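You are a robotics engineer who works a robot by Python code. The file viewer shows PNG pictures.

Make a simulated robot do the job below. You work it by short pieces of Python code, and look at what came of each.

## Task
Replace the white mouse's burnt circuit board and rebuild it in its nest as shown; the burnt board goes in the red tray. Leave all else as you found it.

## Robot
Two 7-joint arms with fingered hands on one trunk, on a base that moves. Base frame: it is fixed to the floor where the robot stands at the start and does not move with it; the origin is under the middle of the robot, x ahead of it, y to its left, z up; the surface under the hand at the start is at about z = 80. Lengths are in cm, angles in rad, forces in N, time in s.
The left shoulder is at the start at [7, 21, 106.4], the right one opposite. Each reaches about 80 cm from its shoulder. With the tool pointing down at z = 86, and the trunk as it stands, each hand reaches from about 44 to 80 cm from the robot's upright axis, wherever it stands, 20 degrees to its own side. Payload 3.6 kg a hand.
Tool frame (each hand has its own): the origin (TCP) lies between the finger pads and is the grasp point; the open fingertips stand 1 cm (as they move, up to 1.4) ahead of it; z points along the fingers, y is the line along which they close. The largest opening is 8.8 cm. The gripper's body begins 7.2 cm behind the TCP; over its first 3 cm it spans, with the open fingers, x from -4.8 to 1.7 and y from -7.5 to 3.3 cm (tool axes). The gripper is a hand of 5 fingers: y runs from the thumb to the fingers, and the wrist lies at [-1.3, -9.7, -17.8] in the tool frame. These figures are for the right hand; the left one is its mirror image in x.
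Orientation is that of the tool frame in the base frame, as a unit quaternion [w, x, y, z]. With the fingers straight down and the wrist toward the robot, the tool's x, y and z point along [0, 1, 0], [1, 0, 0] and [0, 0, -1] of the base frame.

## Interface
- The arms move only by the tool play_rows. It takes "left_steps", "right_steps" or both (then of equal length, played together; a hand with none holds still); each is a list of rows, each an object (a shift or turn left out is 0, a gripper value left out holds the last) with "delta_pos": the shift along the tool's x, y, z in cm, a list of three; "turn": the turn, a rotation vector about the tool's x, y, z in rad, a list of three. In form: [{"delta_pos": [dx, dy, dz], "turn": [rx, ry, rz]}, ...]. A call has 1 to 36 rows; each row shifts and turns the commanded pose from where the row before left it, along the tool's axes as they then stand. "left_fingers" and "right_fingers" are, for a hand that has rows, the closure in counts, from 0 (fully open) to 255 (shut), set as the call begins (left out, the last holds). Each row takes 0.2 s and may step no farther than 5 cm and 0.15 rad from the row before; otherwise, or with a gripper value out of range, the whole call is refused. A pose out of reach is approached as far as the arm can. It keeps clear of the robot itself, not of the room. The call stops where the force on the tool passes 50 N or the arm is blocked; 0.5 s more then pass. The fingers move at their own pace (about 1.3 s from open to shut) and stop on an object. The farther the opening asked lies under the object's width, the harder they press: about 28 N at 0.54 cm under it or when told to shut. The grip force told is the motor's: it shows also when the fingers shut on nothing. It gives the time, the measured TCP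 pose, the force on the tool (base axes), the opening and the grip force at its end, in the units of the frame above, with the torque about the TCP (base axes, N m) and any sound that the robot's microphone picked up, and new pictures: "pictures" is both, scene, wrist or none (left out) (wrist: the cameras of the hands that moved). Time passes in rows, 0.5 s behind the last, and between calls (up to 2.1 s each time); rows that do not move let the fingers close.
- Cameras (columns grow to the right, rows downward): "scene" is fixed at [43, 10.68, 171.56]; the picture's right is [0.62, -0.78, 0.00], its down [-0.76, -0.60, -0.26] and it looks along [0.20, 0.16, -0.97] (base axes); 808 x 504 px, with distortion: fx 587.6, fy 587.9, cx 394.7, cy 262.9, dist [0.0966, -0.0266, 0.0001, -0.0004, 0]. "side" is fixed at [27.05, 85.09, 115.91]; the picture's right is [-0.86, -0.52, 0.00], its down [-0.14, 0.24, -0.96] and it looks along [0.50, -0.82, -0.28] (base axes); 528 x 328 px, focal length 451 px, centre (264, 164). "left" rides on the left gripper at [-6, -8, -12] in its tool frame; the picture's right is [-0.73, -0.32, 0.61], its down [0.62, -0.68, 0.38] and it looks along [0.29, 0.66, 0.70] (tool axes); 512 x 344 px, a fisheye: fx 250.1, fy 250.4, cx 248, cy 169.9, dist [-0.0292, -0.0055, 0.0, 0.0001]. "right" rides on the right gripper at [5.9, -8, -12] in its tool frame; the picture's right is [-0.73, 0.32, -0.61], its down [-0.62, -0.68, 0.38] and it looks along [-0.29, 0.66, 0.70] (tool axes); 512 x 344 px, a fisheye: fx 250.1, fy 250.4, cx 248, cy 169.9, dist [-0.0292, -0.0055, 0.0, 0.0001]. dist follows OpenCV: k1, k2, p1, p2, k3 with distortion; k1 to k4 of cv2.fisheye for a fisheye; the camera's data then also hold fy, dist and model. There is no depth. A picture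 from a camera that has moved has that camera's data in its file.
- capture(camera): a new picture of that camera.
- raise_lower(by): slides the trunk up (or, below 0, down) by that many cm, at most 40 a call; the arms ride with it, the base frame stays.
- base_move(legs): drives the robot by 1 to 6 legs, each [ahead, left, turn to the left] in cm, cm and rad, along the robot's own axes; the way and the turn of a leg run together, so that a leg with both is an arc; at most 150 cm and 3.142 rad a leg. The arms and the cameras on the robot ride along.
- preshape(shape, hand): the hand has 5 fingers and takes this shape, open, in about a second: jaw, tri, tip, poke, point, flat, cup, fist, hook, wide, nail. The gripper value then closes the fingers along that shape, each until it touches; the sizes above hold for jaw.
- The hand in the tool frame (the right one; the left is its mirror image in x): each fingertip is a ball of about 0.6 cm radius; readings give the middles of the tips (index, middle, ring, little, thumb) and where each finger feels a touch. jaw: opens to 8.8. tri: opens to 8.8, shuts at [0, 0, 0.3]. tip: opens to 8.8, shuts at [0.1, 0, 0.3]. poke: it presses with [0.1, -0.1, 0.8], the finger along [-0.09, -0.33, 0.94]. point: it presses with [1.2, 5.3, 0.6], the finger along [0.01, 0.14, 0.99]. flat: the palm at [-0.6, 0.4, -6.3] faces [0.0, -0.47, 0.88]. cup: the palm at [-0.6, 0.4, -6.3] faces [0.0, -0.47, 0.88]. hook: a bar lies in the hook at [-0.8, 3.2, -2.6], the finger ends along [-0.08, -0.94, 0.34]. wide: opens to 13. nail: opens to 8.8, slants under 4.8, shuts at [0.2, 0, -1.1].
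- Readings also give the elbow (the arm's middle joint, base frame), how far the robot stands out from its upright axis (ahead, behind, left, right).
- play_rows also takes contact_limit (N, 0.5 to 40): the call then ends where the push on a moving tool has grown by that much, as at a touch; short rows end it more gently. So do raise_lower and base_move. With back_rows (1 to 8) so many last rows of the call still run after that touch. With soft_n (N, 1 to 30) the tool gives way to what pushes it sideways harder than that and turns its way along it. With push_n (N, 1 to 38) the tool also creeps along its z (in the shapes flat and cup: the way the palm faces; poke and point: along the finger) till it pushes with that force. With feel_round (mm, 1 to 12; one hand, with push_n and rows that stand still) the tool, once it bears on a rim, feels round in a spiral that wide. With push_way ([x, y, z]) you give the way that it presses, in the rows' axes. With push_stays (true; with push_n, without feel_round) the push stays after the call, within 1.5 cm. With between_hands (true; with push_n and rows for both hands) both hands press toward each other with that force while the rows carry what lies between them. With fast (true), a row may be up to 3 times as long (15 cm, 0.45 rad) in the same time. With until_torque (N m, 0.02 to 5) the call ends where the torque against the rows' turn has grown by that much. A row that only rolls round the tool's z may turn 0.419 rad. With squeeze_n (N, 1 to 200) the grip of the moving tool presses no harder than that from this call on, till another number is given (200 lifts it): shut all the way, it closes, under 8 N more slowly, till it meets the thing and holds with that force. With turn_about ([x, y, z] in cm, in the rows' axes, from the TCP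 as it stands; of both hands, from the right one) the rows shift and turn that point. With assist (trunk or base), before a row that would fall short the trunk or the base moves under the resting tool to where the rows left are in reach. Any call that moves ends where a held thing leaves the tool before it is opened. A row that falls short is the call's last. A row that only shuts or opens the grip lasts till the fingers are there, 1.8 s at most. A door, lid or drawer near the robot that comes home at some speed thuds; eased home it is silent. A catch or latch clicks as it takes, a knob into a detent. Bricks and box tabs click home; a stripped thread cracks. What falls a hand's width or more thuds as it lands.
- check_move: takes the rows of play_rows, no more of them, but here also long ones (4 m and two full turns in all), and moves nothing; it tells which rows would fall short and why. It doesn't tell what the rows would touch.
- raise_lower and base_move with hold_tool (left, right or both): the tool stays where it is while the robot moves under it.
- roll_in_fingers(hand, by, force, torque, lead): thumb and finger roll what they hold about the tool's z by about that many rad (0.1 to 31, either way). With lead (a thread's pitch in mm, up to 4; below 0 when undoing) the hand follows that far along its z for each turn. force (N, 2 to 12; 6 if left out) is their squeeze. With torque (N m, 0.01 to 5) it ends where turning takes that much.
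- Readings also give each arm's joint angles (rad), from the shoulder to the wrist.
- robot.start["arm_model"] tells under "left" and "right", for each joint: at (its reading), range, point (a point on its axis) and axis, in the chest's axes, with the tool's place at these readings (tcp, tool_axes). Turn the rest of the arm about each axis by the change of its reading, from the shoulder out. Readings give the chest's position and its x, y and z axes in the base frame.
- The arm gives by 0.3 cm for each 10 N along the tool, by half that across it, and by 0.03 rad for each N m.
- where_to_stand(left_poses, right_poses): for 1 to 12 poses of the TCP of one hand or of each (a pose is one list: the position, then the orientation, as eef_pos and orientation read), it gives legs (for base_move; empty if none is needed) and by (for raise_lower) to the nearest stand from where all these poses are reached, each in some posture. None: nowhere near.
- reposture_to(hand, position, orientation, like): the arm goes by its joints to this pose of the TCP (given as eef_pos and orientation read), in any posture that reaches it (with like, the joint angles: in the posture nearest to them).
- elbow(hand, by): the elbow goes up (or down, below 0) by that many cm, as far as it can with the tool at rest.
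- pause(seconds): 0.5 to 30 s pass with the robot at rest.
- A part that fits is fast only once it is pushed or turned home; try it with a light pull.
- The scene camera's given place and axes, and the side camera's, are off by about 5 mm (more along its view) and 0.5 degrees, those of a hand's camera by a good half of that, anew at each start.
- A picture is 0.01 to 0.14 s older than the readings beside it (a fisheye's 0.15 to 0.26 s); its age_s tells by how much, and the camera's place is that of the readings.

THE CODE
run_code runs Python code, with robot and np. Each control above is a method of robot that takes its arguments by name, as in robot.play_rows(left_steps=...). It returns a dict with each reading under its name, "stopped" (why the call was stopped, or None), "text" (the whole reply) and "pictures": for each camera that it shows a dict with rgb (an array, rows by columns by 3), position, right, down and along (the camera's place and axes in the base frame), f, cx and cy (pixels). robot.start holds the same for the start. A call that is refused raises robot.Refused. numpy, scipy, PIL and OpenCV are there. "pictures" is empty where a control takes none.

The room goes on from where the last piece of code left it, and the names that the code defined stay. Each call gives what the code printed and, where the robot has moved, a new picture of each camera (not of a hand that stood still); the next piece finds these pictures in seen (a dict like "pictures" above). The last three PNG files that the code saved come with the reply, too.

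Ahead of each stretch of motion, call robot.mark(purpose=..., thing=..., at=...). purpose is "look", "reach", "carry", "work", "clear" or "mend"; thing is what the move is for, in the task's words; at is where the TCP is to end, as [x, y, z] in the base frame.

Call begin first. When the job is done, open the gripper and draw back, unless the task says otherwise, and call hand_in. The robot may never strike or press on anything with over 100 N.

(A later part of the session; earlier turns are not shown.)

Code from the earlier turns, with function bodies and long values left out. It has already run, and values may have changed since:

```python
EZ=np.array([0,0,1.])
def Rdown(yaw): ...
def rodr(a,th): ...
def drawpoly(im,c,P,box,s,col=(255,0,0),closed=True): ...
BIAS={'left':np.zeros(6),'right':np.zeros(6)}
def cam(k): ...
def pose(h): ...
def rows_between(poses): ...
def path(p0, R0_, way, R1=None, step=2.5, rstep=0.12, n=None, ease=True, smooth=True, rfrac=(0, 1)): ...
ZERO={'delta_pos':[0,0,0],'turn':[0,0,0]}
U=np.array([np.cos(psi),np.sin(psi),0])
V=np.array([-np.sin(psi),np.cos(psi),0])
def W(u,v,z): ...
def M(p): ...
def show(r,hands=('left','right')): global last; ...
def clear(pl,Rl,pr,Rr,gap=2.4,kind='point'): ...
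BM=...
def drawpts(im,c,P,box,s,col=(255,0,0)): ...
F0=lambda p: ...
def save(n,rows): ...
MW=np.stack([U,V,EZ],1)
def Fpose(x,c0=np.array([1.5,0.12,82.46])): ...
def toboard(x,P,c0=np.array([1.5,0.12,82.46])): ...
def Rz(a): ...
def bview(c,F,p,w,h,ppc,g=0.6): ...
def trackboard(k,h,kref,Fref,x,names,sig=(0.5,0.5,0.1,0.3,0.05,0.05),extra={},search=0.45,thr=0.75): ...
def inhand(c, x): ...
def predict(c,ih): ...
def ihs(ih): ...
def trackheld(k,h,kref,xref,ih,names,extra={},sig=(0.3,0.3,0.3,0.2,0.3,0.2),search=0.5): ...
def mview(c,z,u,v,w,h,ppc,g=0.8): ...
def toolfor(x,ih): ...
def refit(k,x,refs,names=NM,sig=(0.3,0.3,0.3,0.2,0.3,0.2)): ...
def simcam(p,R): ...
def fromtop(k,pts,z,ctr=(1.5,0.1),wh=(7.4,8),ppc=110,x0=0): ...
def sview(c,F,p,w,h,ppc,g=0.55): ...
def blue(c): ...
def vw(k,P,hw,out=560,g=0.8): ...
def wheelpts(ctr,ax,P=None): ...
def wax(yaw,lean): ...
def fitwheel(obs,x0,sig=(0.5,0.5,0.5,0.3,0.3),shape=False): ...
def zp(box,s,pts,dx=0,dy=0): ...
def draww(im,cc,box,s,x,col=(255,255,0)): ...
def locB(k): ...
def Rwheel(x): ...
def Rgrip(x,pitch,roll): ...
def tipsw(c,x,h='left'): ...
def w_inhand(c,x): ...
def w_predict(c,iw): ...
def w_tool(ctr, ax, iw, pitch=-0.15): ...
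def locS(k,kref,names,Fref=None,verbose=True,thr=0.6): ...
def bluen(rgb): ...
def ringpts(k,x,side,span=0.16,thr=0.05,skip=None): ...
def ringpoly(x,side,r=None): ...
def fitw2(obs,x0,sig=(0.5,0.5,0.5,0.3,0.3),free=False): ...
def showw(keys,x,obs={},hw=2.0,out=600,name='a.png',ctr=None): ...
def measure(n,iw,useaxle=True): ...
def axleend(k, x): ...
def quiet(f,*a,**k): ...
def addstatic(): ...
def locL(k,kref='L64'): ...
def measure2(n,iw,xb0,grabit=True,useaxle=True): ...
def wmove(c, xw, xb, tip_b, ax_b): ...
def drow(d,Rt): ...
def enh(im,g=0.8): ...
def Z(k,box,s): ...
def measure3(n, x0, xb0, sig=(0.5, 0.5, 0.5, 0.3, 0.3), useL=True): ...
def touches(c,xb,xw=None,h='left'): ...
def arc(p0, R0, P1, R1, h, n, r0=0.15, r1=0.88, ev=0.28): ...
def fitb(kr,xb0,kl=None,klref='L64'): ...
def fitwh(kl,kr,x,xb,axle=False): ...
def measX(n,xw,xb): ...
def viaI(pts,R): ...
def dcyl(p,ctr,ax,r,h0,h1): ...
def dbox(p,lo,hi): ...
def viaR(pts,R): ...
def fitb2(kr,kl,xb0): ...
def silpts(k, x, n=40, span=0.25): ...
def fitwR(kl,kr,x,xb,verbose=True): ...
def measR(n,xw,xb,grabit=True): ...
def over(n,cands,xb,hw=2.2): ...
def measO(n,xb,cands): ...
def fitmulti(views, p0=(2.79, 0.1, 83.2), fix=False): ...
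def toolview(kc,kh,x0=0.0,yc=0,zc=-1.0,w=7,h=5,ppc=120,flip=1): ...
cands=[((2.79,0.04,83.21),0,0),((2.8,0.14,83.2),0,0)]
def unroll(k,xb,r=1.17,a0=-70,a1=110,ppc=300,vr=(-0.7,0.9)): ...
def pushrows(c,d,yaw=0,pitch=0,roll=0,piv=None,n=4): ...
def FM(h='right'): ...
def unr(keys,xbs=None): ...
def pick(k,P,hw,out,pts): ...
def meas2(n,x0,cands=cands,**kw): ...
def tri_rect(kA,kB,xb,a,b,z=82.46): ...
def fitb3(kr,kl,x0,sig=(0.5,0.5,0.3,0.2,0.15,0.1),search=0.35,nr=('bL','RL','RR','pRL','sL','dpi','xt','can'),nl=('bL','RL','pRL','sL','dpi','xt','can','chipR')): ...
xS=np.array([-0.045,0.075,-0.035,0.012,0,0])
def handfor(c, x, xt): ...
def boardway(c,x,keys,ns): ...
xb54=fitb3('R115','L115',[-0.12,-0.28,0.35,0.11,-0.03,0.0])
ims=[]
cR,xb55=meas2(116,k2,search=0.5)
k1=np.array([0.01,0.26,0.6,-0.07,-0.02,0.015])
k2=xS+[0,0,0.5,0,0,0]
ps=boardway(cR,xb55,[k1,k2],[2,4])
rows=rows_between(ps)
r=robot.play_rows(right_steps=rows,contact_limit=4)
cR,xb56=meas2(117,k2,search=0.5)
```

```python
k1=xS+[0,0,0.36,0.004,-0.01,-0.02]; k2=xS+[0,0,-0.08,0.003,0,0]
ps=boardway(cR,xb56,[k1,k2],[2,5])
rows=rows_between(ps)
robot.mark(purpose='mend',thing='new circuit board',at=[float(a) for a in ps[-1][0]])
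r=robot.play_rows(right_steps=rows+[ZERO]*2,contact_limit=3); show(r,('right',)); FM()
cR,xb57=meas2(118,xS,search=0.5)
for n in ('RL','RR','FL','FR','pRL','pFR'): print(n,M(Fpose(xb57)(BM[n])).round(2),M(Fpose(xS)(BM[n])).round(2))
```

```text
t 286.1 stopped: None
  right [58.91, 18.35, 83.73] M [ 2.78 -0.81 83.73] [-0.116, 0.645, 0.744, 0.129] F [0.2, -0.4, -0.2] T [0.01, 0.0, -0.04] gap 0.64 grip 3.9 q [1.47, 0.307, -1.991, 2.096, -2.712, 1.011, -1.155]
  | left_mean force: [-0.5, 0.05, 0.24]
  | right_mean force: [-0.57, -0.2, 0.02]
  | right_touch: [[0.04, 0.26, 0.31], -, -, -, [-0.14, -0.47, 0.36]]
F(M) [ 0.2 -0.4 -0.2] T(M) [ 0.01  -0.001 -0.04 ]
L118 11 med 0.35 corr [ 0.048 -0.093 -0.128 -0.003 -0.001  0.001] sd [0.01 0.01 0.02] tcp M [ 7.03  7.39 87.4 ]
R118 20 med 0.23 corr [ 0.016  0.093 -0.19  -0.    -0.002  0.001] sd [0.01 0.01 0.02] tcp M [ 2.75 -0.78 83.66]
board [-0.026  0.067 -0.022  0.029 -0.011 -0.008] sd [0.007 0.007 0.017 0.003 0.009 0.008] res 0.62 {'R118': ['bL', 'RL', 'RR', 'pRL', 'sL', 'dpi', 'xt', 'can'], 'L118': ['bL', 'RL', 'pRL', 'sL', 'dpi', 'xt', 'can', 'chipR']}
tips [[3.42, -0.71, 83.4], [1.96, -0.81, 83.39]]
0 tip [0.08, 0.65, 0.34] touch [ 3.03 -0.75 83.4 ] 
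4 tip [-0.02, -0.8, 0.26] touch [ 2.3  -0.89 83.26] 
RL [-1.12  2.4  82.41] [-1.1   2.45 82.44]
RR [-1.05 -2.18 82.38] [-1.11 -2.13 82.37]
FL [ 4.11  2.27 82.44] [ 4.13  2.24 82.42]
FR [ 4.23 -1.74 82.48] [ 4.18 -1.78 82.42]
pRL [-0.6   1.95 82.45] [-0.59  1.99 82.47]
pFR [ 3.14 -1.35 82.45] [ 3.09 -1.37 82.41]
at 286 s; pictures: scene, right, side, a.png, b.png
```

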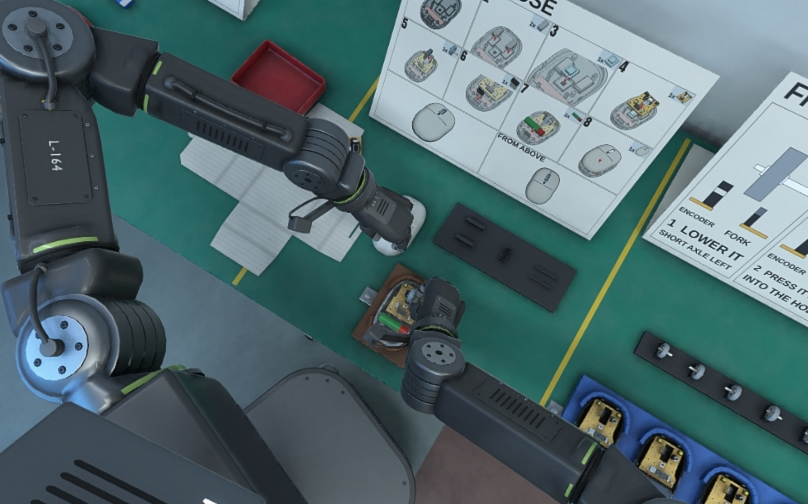

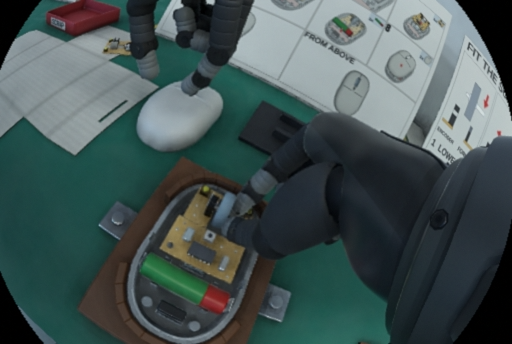

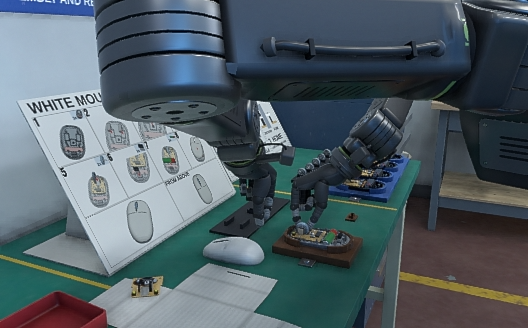

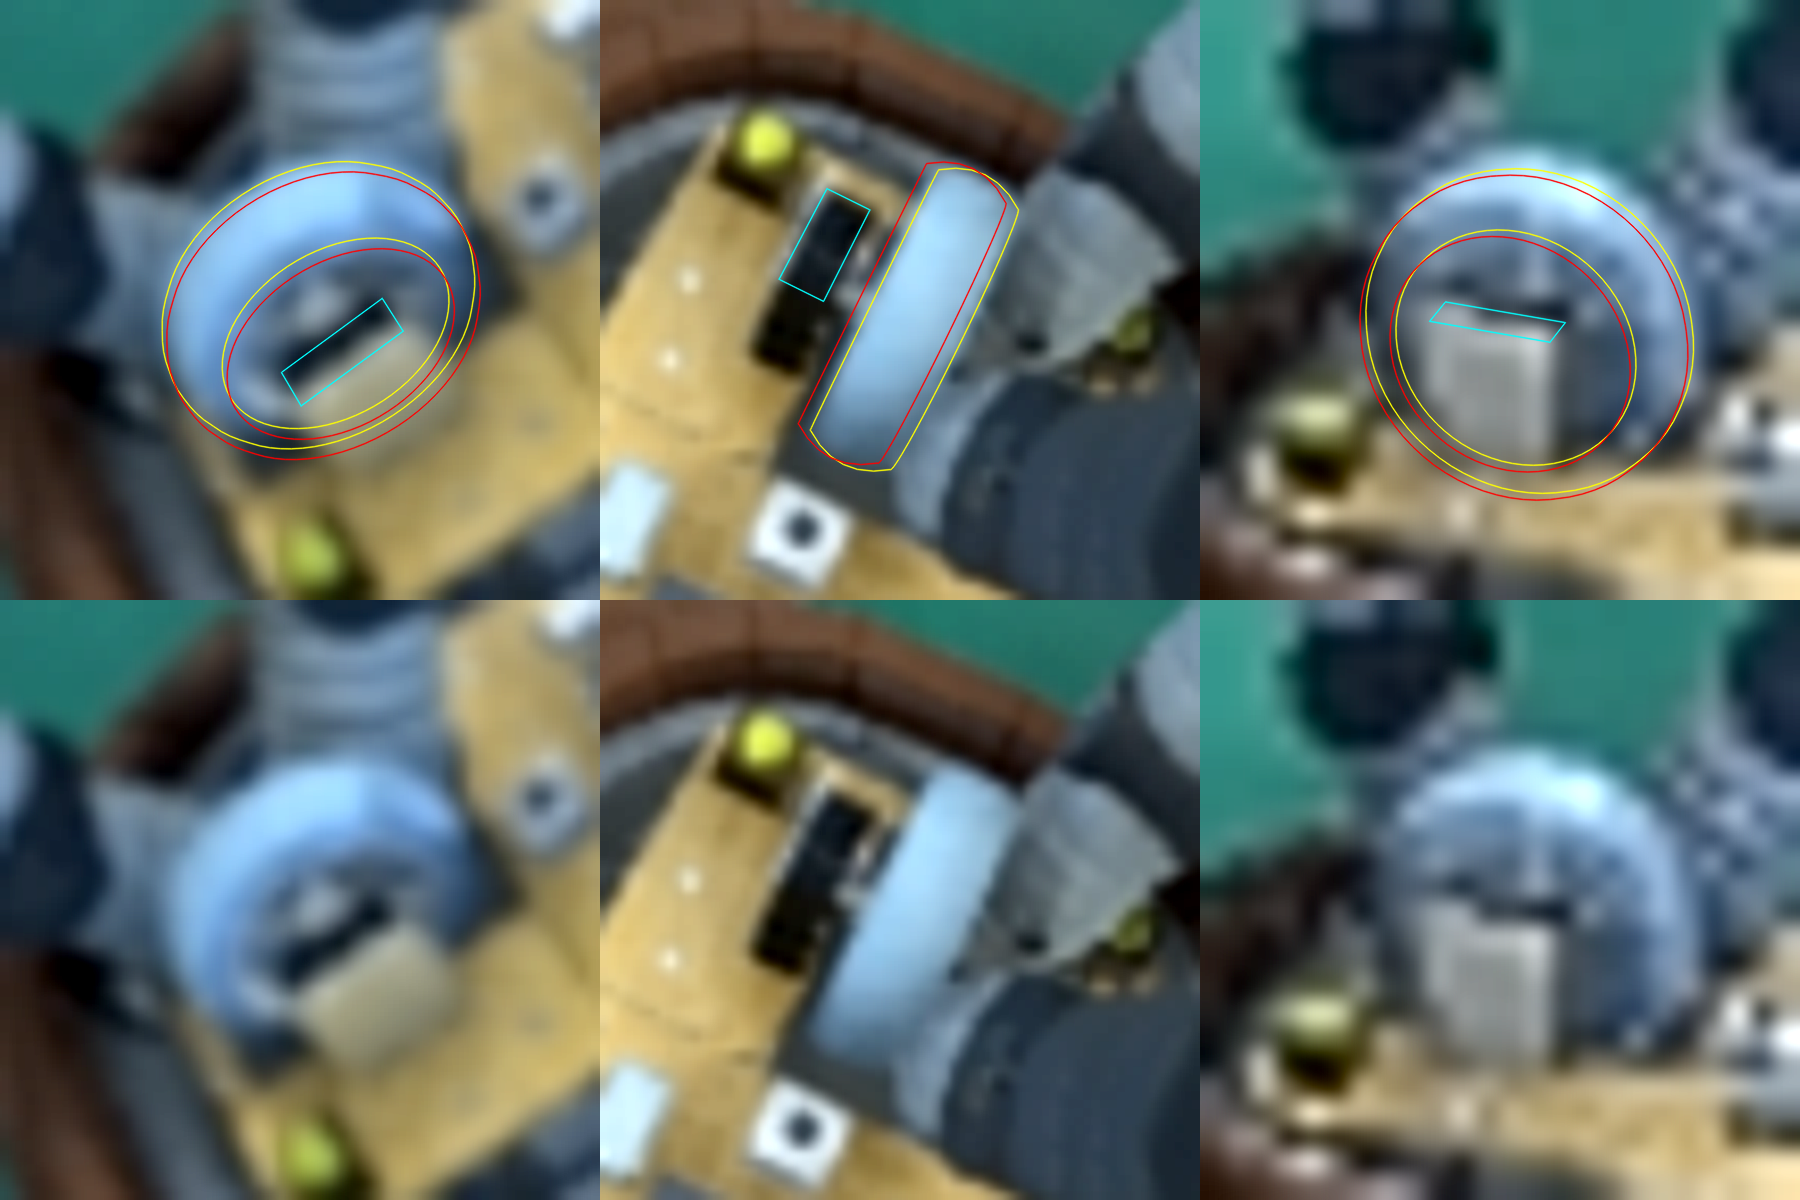

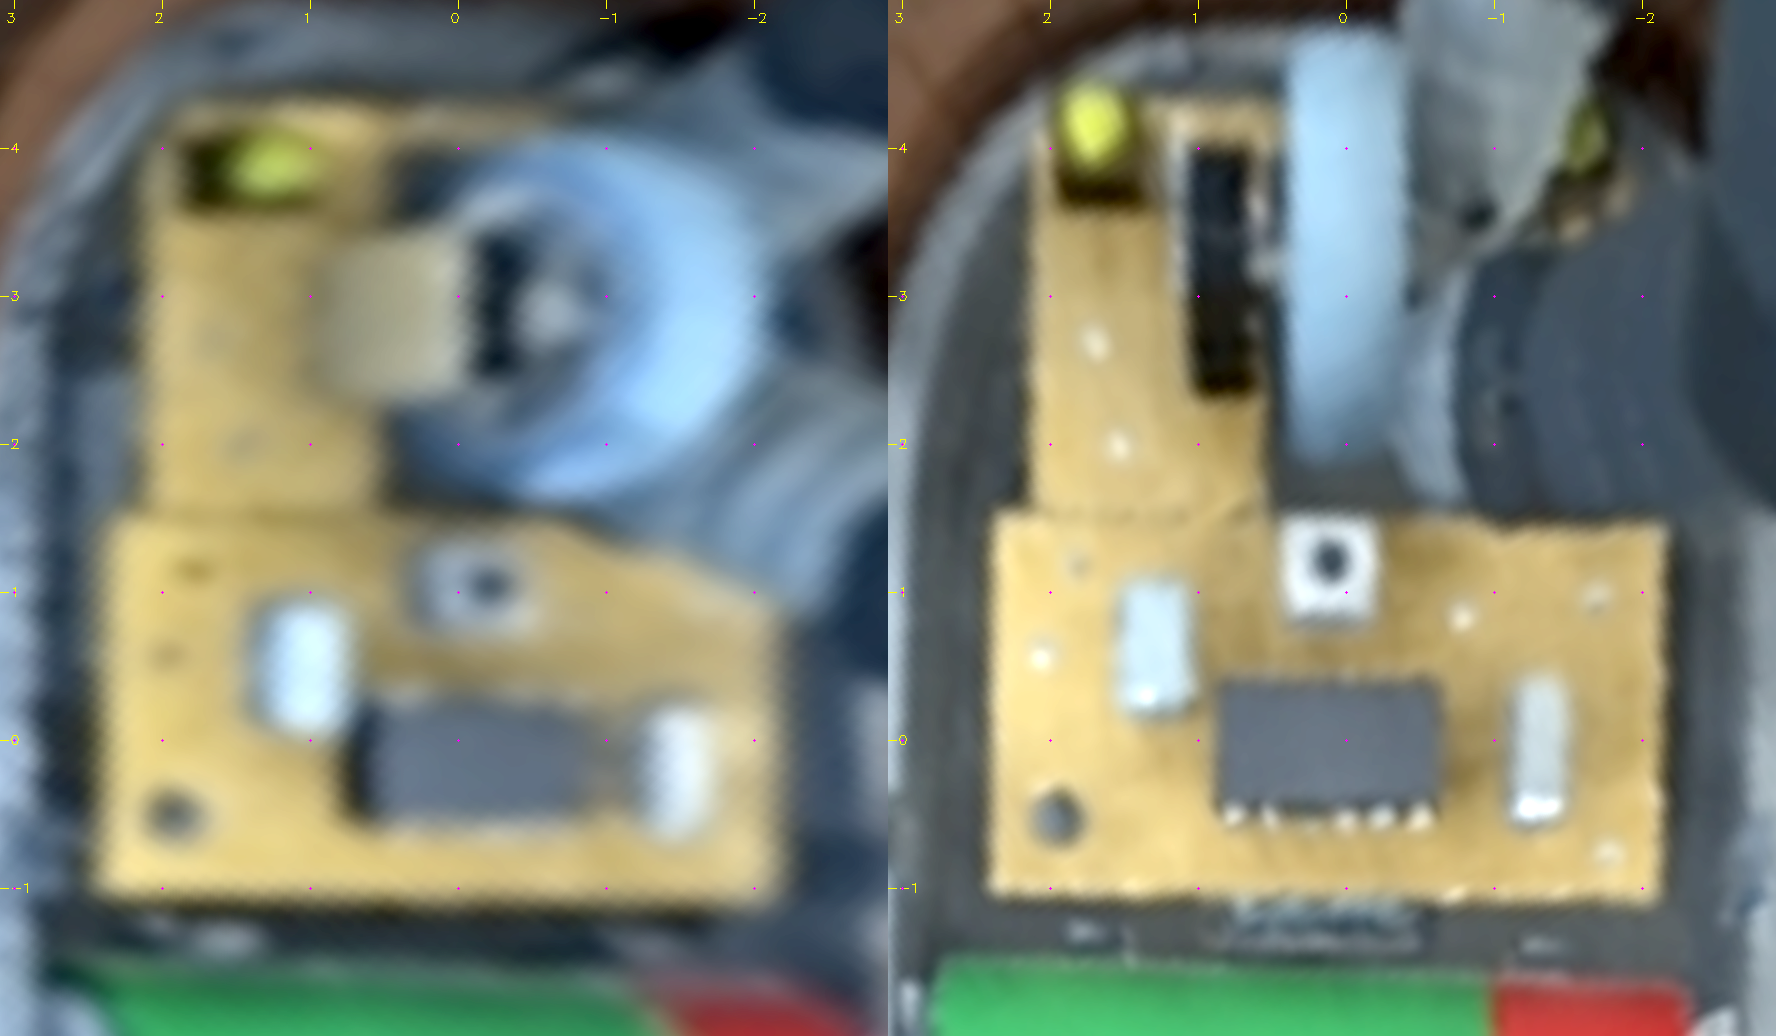

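```python
robot.mark(purpose='reach',thing='scroll wheel axle',at=[float(a) for a in W(1.25,-2.1,83.8)])
r=robot.play_rows(right_steps=[drow(np.array([0,0,-0.04]),cR['Rt']),ZERO,ZERO],right_fingers=200,squeeze_n=30); show(r,('right',)); FM()
print(last['right_fingertips'])
cR,xb58=meas2(119,xb57)
```

```text
t 288.2 stopped: None
  right [59.01, 18.4, 83.77] M [ 2.89 -0.77 83.77] [-0.116, 0.645, 0.744, 0.129] F [0.8, -0.1, 2.3] T [-0.02, 0.06, 0.01] gap 2.3 grip 0.0 q [1.47, 0.307, -1.991, 2.094, -2.71, 1.009, -1.157]
  | left_mean force: [-0.01, 0.06, -0.09]
  | right_mean force: [0.94, -0.15, 3.02]
  | right_touch: [-, -, -, -, [-0.43, -1.99, 0.89]]
F(M) [ 0.8 -0.2  2.3] T(M) [-0.013  0.062  0.01 ]
[[0.08, 1.61, 0.28], [-0.67, -0.25, -4.1], [-2.19, -0.59, -4.57], [-3.02, -0.67, -5.23], [0.05, -1.95, 0.23]]
L119 9 med 0.31 corr [ 0.035 -0.105 -0.107 -0.003 -0.002  0.002] sd [0.01 0.02 0.03] tcp M [ 7.03  7.4  87.41]
R119 20 med 0.24 corr [-0.024  0.017 -0.214  0.    -0.001  0.001] sd [0.01 0.01 0.02] tcp M [ 2.8  -0.81 83.68]
board [-0.102  0.073 -0.064  0.009  0.003  0.005] sd [0.009 0.007 0.021 0.004 0.011 0.008] res 0.72 {'R119': ['bL', 'RL', 'RR', 'pRL', 'sL', 'dpi', 'xt', 'can'], 'L119': ['bL', 'RL', 'pRL', 'sL', 'xt', 'can']}
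tips [[4.51, -0.71, 83.59], [0.95, -0.78, 83.46]]
0 tip [0.08, 1.61, 0.28] touch None 
4 tip [0.05, -1.95, 0.23] touch [ 0.95 -1.01 82.68]
at 288 s; pictures: scene, right, side, a.png, b.png
```

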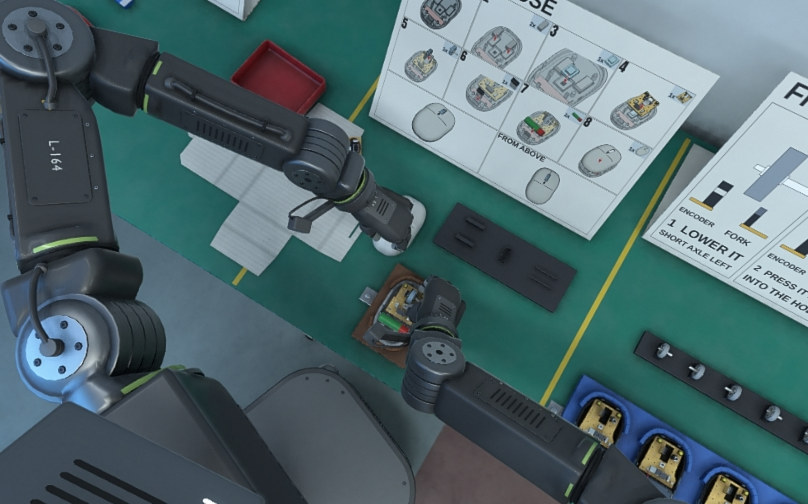

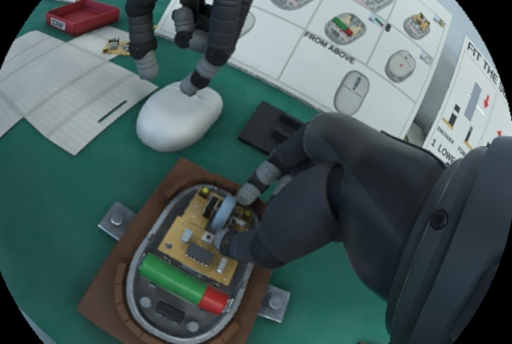

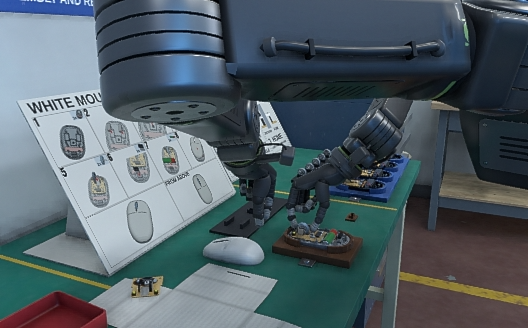

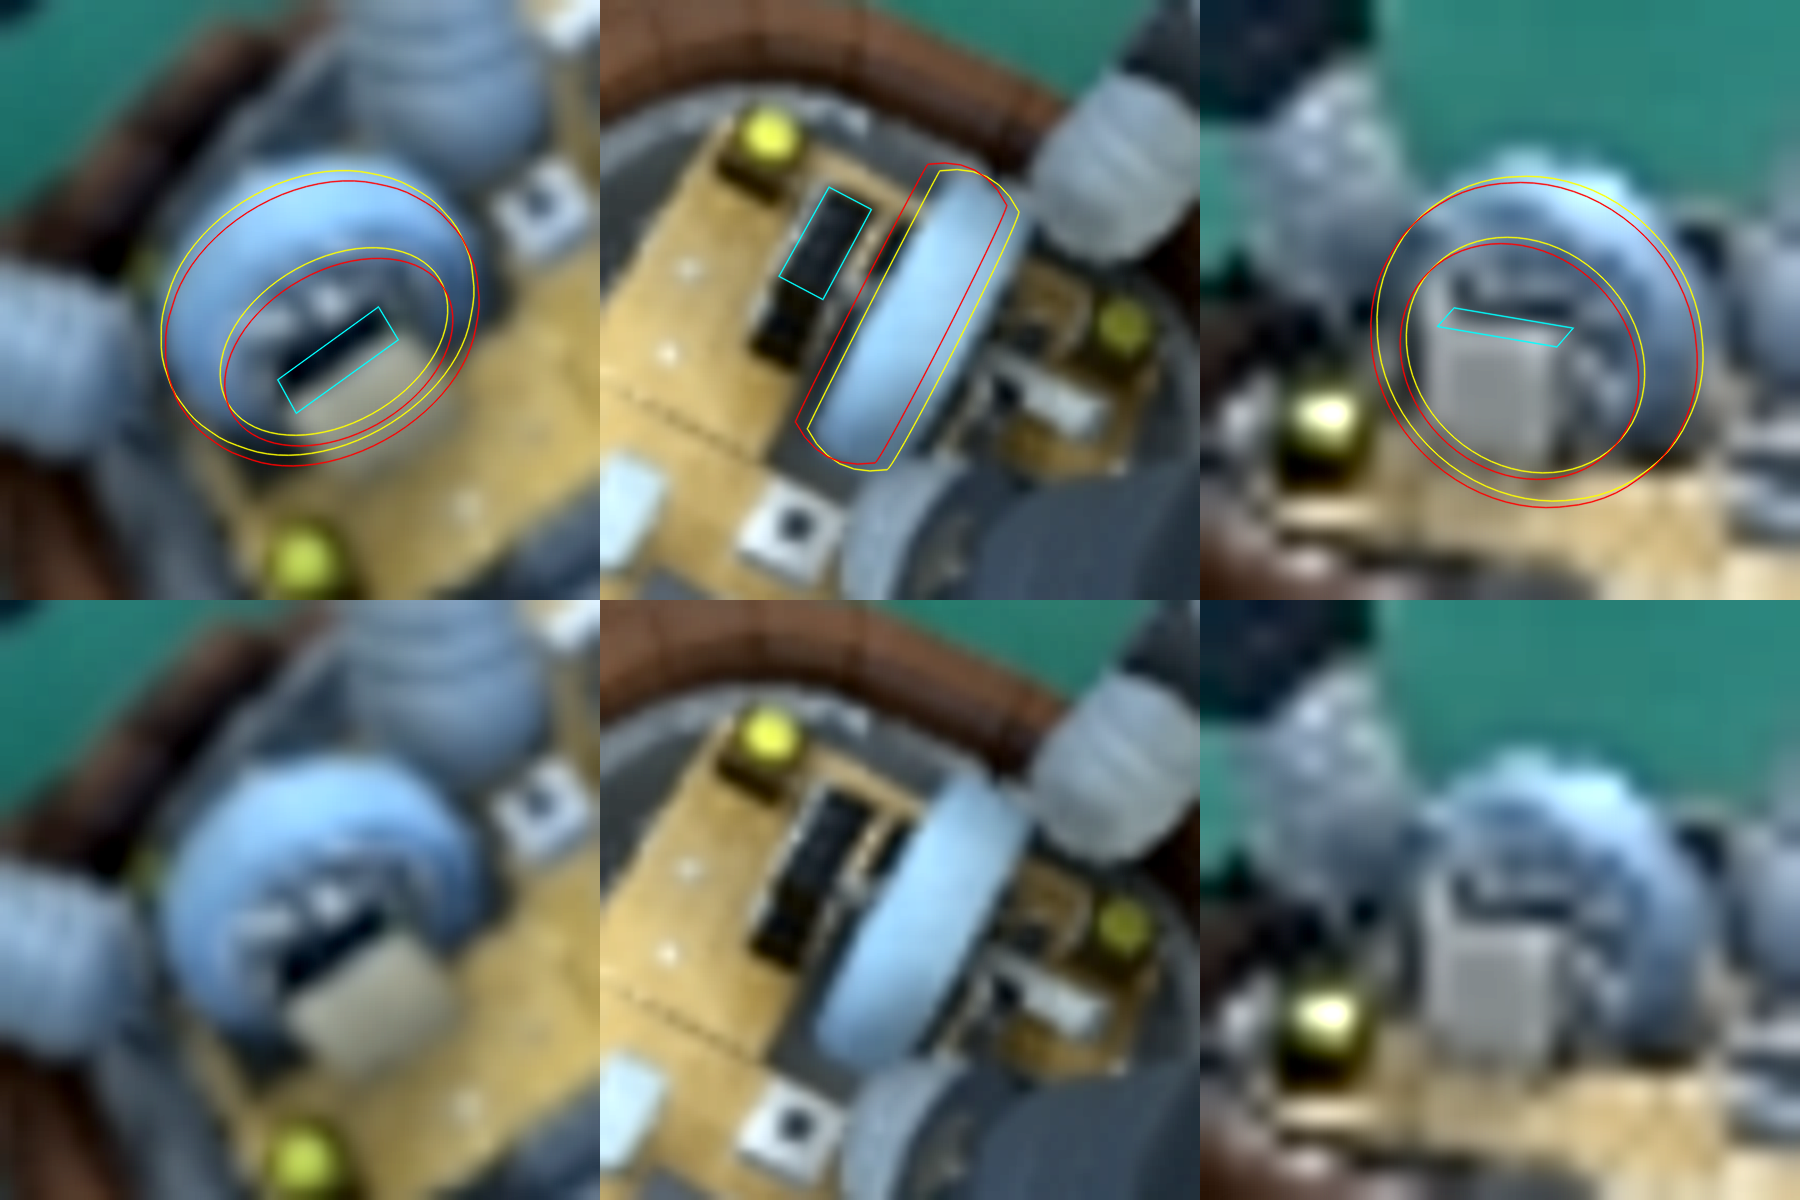

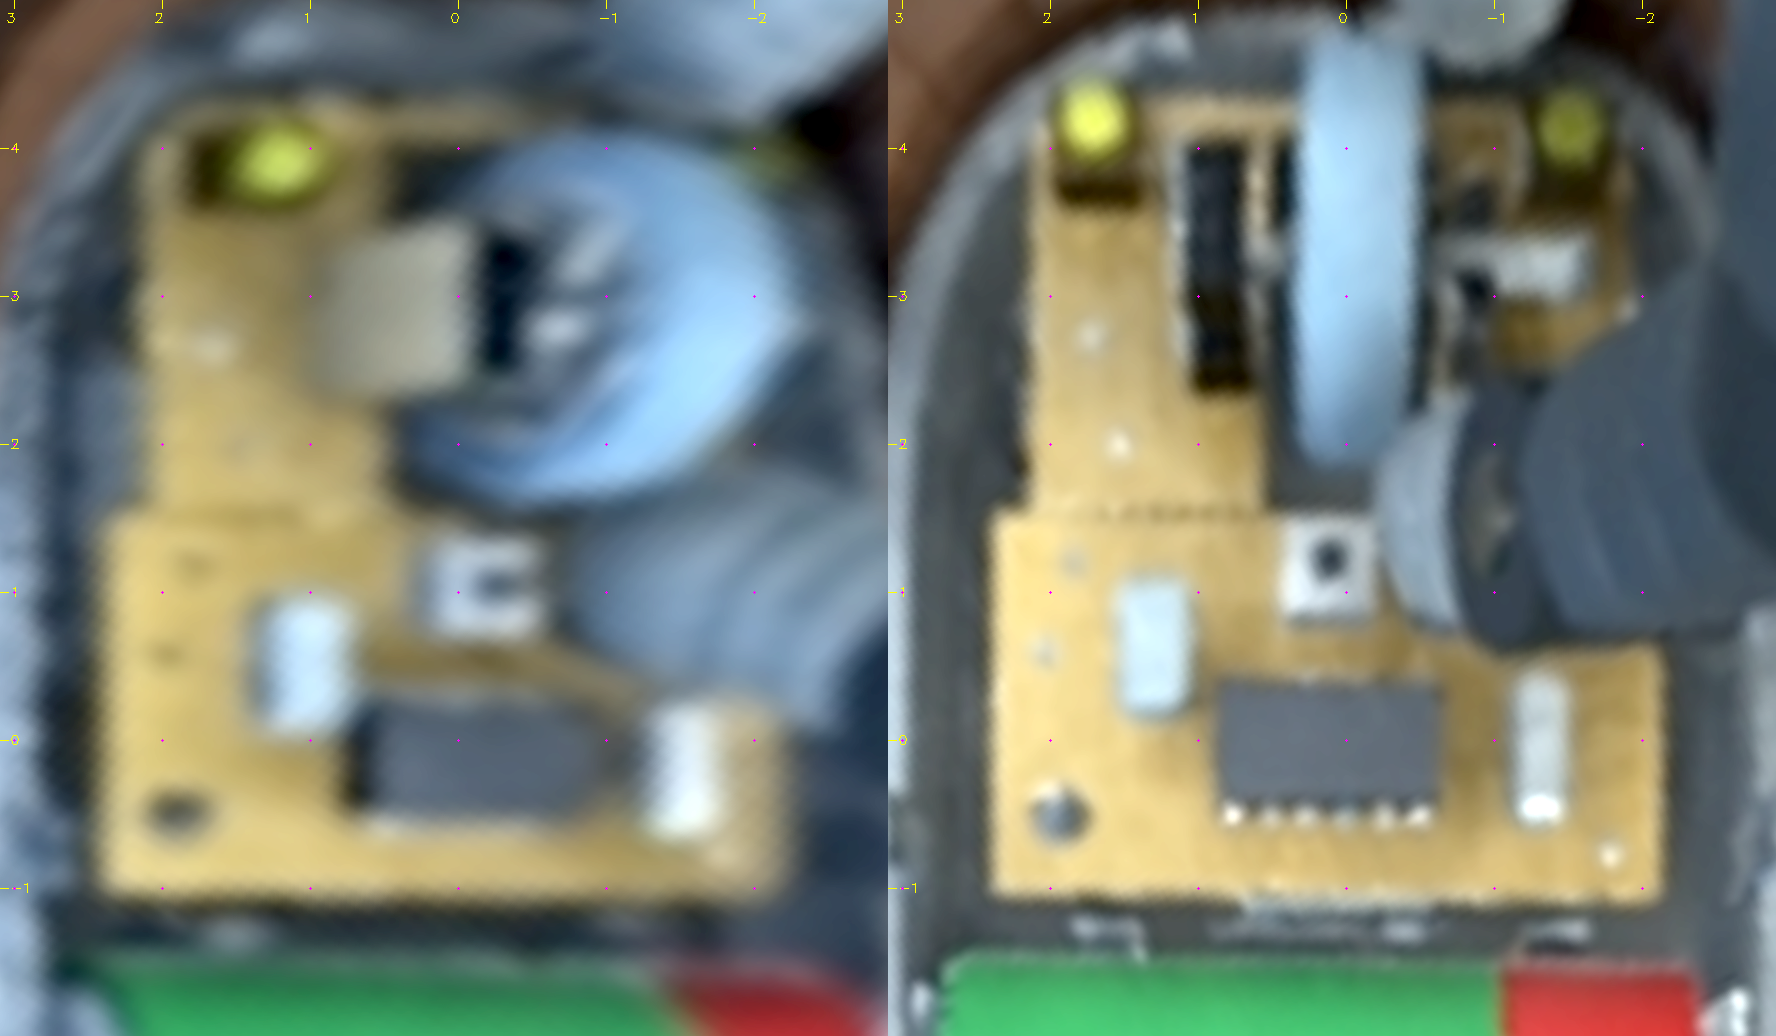

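```python
def ball(im,cc,P,r,b2,s2,col):
    d=P-cc['position']; d/=np.linalg.norm(d); a=np.cross(d,EZ); a/=np.linalg.norm(a); b=np.cross(d,a); t=np.linspace(0,2*np.pi,48,endpoint=False)[:,None]
    drawpoly(im,cc,P+r*(np.cos(t)*a+np.sin(t)*b),b2,s2,col); drawpts(im,cc,[P],b2,s2,col)
rowsI=[]
for n,tp in ((112,([-0.06,1.23,0.41],[0,-1.3,0.2])),(119,([0.08,1.61,0.28],[0.05,-1.95,0.23]))):
    c=cam('R%d'%n); row=[]
    for k in ('L%d'%n,'R%d'%n,'D%d'%n):
        cc,b2,s2,im=vw(k,c['tcp'],3.0,600,0.8); im=np.ascontiguousarray(enh(im,0.9))
        for t in tp: ball(im,cc,c['tcp']+c['Rt']@np.array(t),0.6,b2,s2,(255,0,0))
        row.append(im)
    rowsI.append(row)
c=cam('R111'); row=[]
for k in ('L111','R111','D111'):
    cc,b2,s2,im=vw(k,c['tcp'],3.0,600,0.8); im=np.ascontiguousarray(enh(im,0.9))
    for t in ([-0.06,1.23,0.41],[0,-1.3,0.2]): ball(im,cc,c['tcp']+c['Rt']@np.array(t),0.6,b2,s2,(255,0,0))
    row.append(im)
rowsI.append(row)
save('a.png',rowsI); print(BIAS, M(cam('L119')['position']))
```

```text
{'left': array([0., 0., 0., 0., 0., 0.]), 'right': array([-0.05576665, -0.06512328,  0.12465467, -0.00149565,  0.00026803,
        0.00082006])} [ 0.21361923 14.51053079 99.22046724]
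at 288 s; pictures: a.png
```

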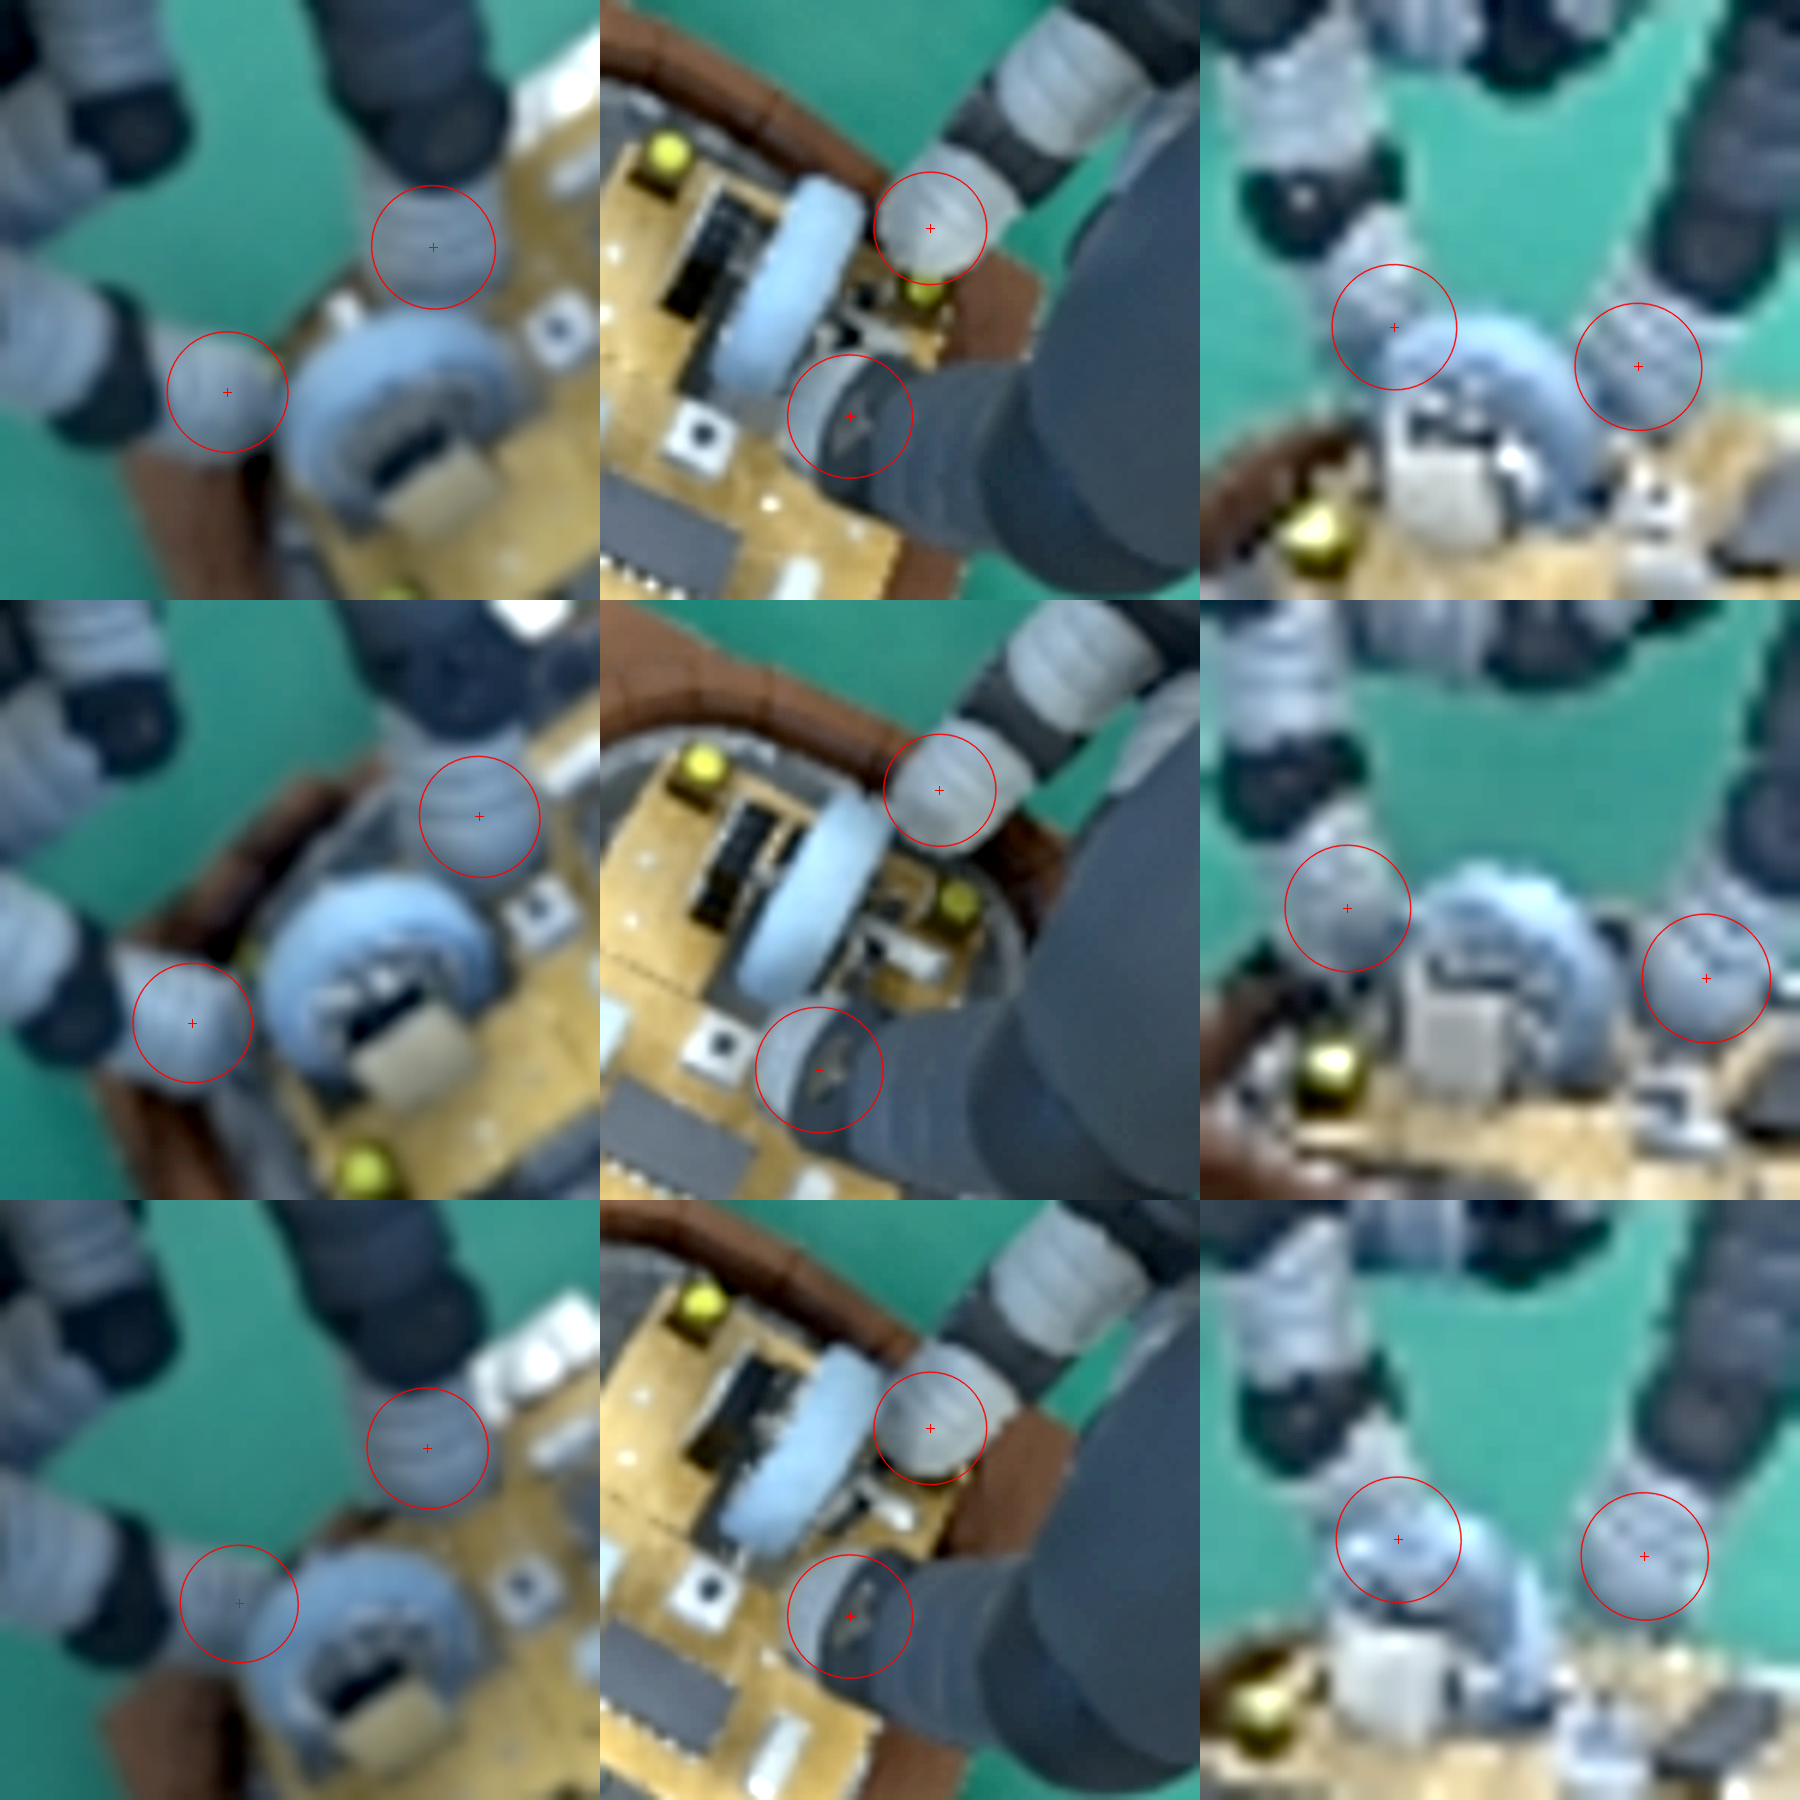

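```python
IDX=np.array([0.0,1.58,0.3]); THB=np.array([0,-1.7,0.23])
RA=rodr(U,0.08)@rodr(V,0.14)@Rdown(0.12)
xb58s=np.array([-0.08,0.07,-0.045,0.015,0,0])
F=Fpose(xb58s)
p0,R0=cR['tcp'],cR['Rt']
def tcpfor(b,R): return F(b)-R@IDX
P1=tcpfor((2.8,-2.3,83.75),RA)
ps=path(p0,R0,[p0+MW@np.array([0,-0.35,0.75]),p0+MW@np.array([-0.25,-1.35,1.35]),P1+MW@np.array([0.1,-0.12,0.55]),P1],RA,n=11,rfrac=(0.1,0.85))
for p,Rr in ps: print(toboard(xb58s,p+Rr@IDX).round(2),toboard(xb58s,p+Rr@THB).round(2))
rows=rows_between(ps); print(robot.check_move(right_steps=rows)['text'][:100]); print(clear(*pose('left'),P1,RA,kind='tip'))
```

```text
[ 4.46 -0.8  83.51] [ 1.18 -0.83 83.44]
[ 4.46 -0.87 83.68] [ 1.18 -0.9  83.6 ]
[ 4.45 -0.99 83.9 ] [ 1.17 -1.02 83.85]
[ 4.43 -1.18 84.14] [ 1.14 -1.21 84.15]
[ 4.36 -1.47 84.34] [ 1.08 -1.5  84.45]
[ 4.25 -1.82 84.5 ] [ 0.97 -1.85 84.7 ]
[ 3.97 -2.13 84.58] [ 0.71 -2.16 84.87]
[ 3.58 -2.29 84.51] [ 0.32 -2.31 84.89]
[ 3.2  -2.36 84.37] [-4.000e-02 -2.360e+00  8.484e+01]
[ 2.92 -2.38 84.17] [-0.31 -2.37 84.69]
[ 2.83 -2.34 83.93] [-0.41 -2.33 84.45]
[ 2.8  -2.3  83.75] [-0.44 -2.29 84.28]
every row is in reach
right fingertips at the last pose, as now bent (base frame): [[59.1, 16.9, 83.
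{'all': (np.float64(4.6), np.int64(9), 1), 'cam': (np.float64(9.5), np.int64(4), 4), 'body': (np.float64(5.4), np.int64(1), 1)}
at 288 s; pictures: scene, side
```

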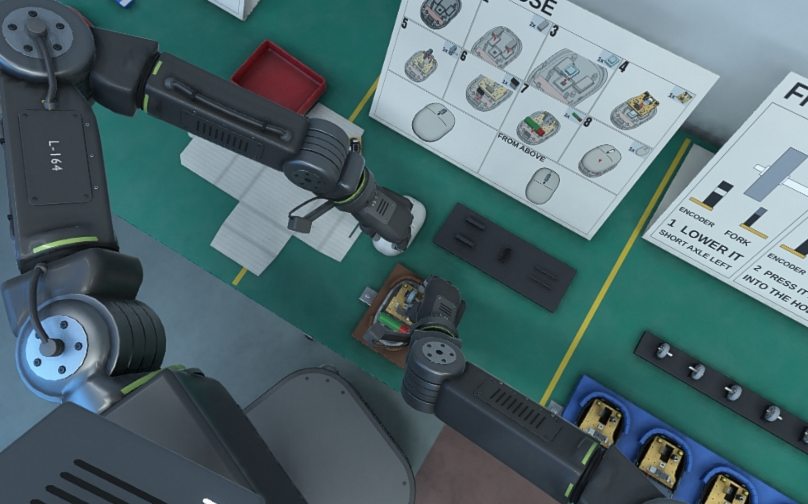

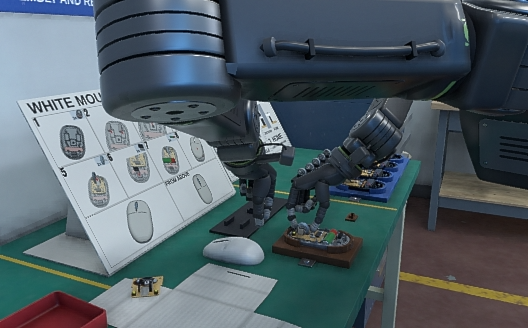

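```python
robot.mark(purpose='reach',thing='scroll wheel axle',at=[float(a) for a in P1])
r=robot.play_rows(right_steps=rows); show(r,('right',)); FM()
print(last['right_fingertips'])
cR,xb59=meas2(120,xb58s)
def balls(n,hw=2.6,P=None):
    c=cam('R%d'%n); row=[]
    for k in ('L%d'%n,'R%d'%n,'D%d'%n):
        cc,b2,s2,im=vw(k,Fpose(xb58s)((2.8,-1.0,83.3)),hw,600,0.8); im=np.ascontiguousarray(enh(im,0.9)); raw=im.copy()
        for i in (0,4): ball(im,cc,c['tcp']+c['Rt']@np.array(last['right_fingertips'][i]),0.6,b2,s2,(255,0,0))
        if P is not None: drawpts(im,cc,P,b2,s2,(0,255,0))
        row.append(np.vstack([im,raw]))
    save('c.png',[row])
balls(120,P=[Fpose(xb59)((2.8,v,83.21)) for v in (-1.2,-1.35,-1.5)])
```

```text
t 291.0 stopped: None
  right [57.54, 16.64, 84.08] M [ 1.22 -2.34 84.08] [-0.074, 0.662, 0.745, -0.022] F [0.1, -0.1, -0.6] T [0.0, 0.0, -0.02] gap 2.11 grip 0.1 q [1.625, 0.171, -2.004, 2.051, -2.295, 1.152, -1.326]
F(M) [ 0.1 -0.1 -0.6] T(M) [ 0.    0.   -0.02]
[[0.08, 1.61, 0.28], [-0.67, -0.25, -4.1], [-2.19, -0.59, -4.57], [-3.02, -0.67, -5.23], [0.0, -1.71, 0.17]]
L120 10 med 0.28 corr [ 0.036 -0.106 -0.102 -0.004 -0.001  0.002] sd [0.01 0.01 0.02] tcp M [ 7.04  7.39 87.42]
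R120 16 med 0.20 corr [ 0.086  0.082 -0.073 -0.     0.002 -0.001] sd [0.01 0.01 0.02] tcp M [ 1.25 -2.33 84.13]
board [-0.089  0.022 -0.037  0.013 -0.012  0.   ] sd [0.007 0.008 0.019 0.003 0.01  0.009] res 0.56 {'R120': ['bL', 'RL', 'RR', 'pRL', 'sL', 'dpi', 'xt', 'can'], 'L120': ['bL', 'RL', 'pRL', 'sL', 'dpi', 'xt', 'can', 'chipR']}
tips [[2.87, -2.28, 83.65], [-0.41, -2.34, 84.2]]
0 tip [0.08, 1.61, 0.28] touch None 
4 tip [0.0, -1.71, 0.17] touch None
at 291 s; pictures: scene, right, side, a.png, b.png, c.png
```

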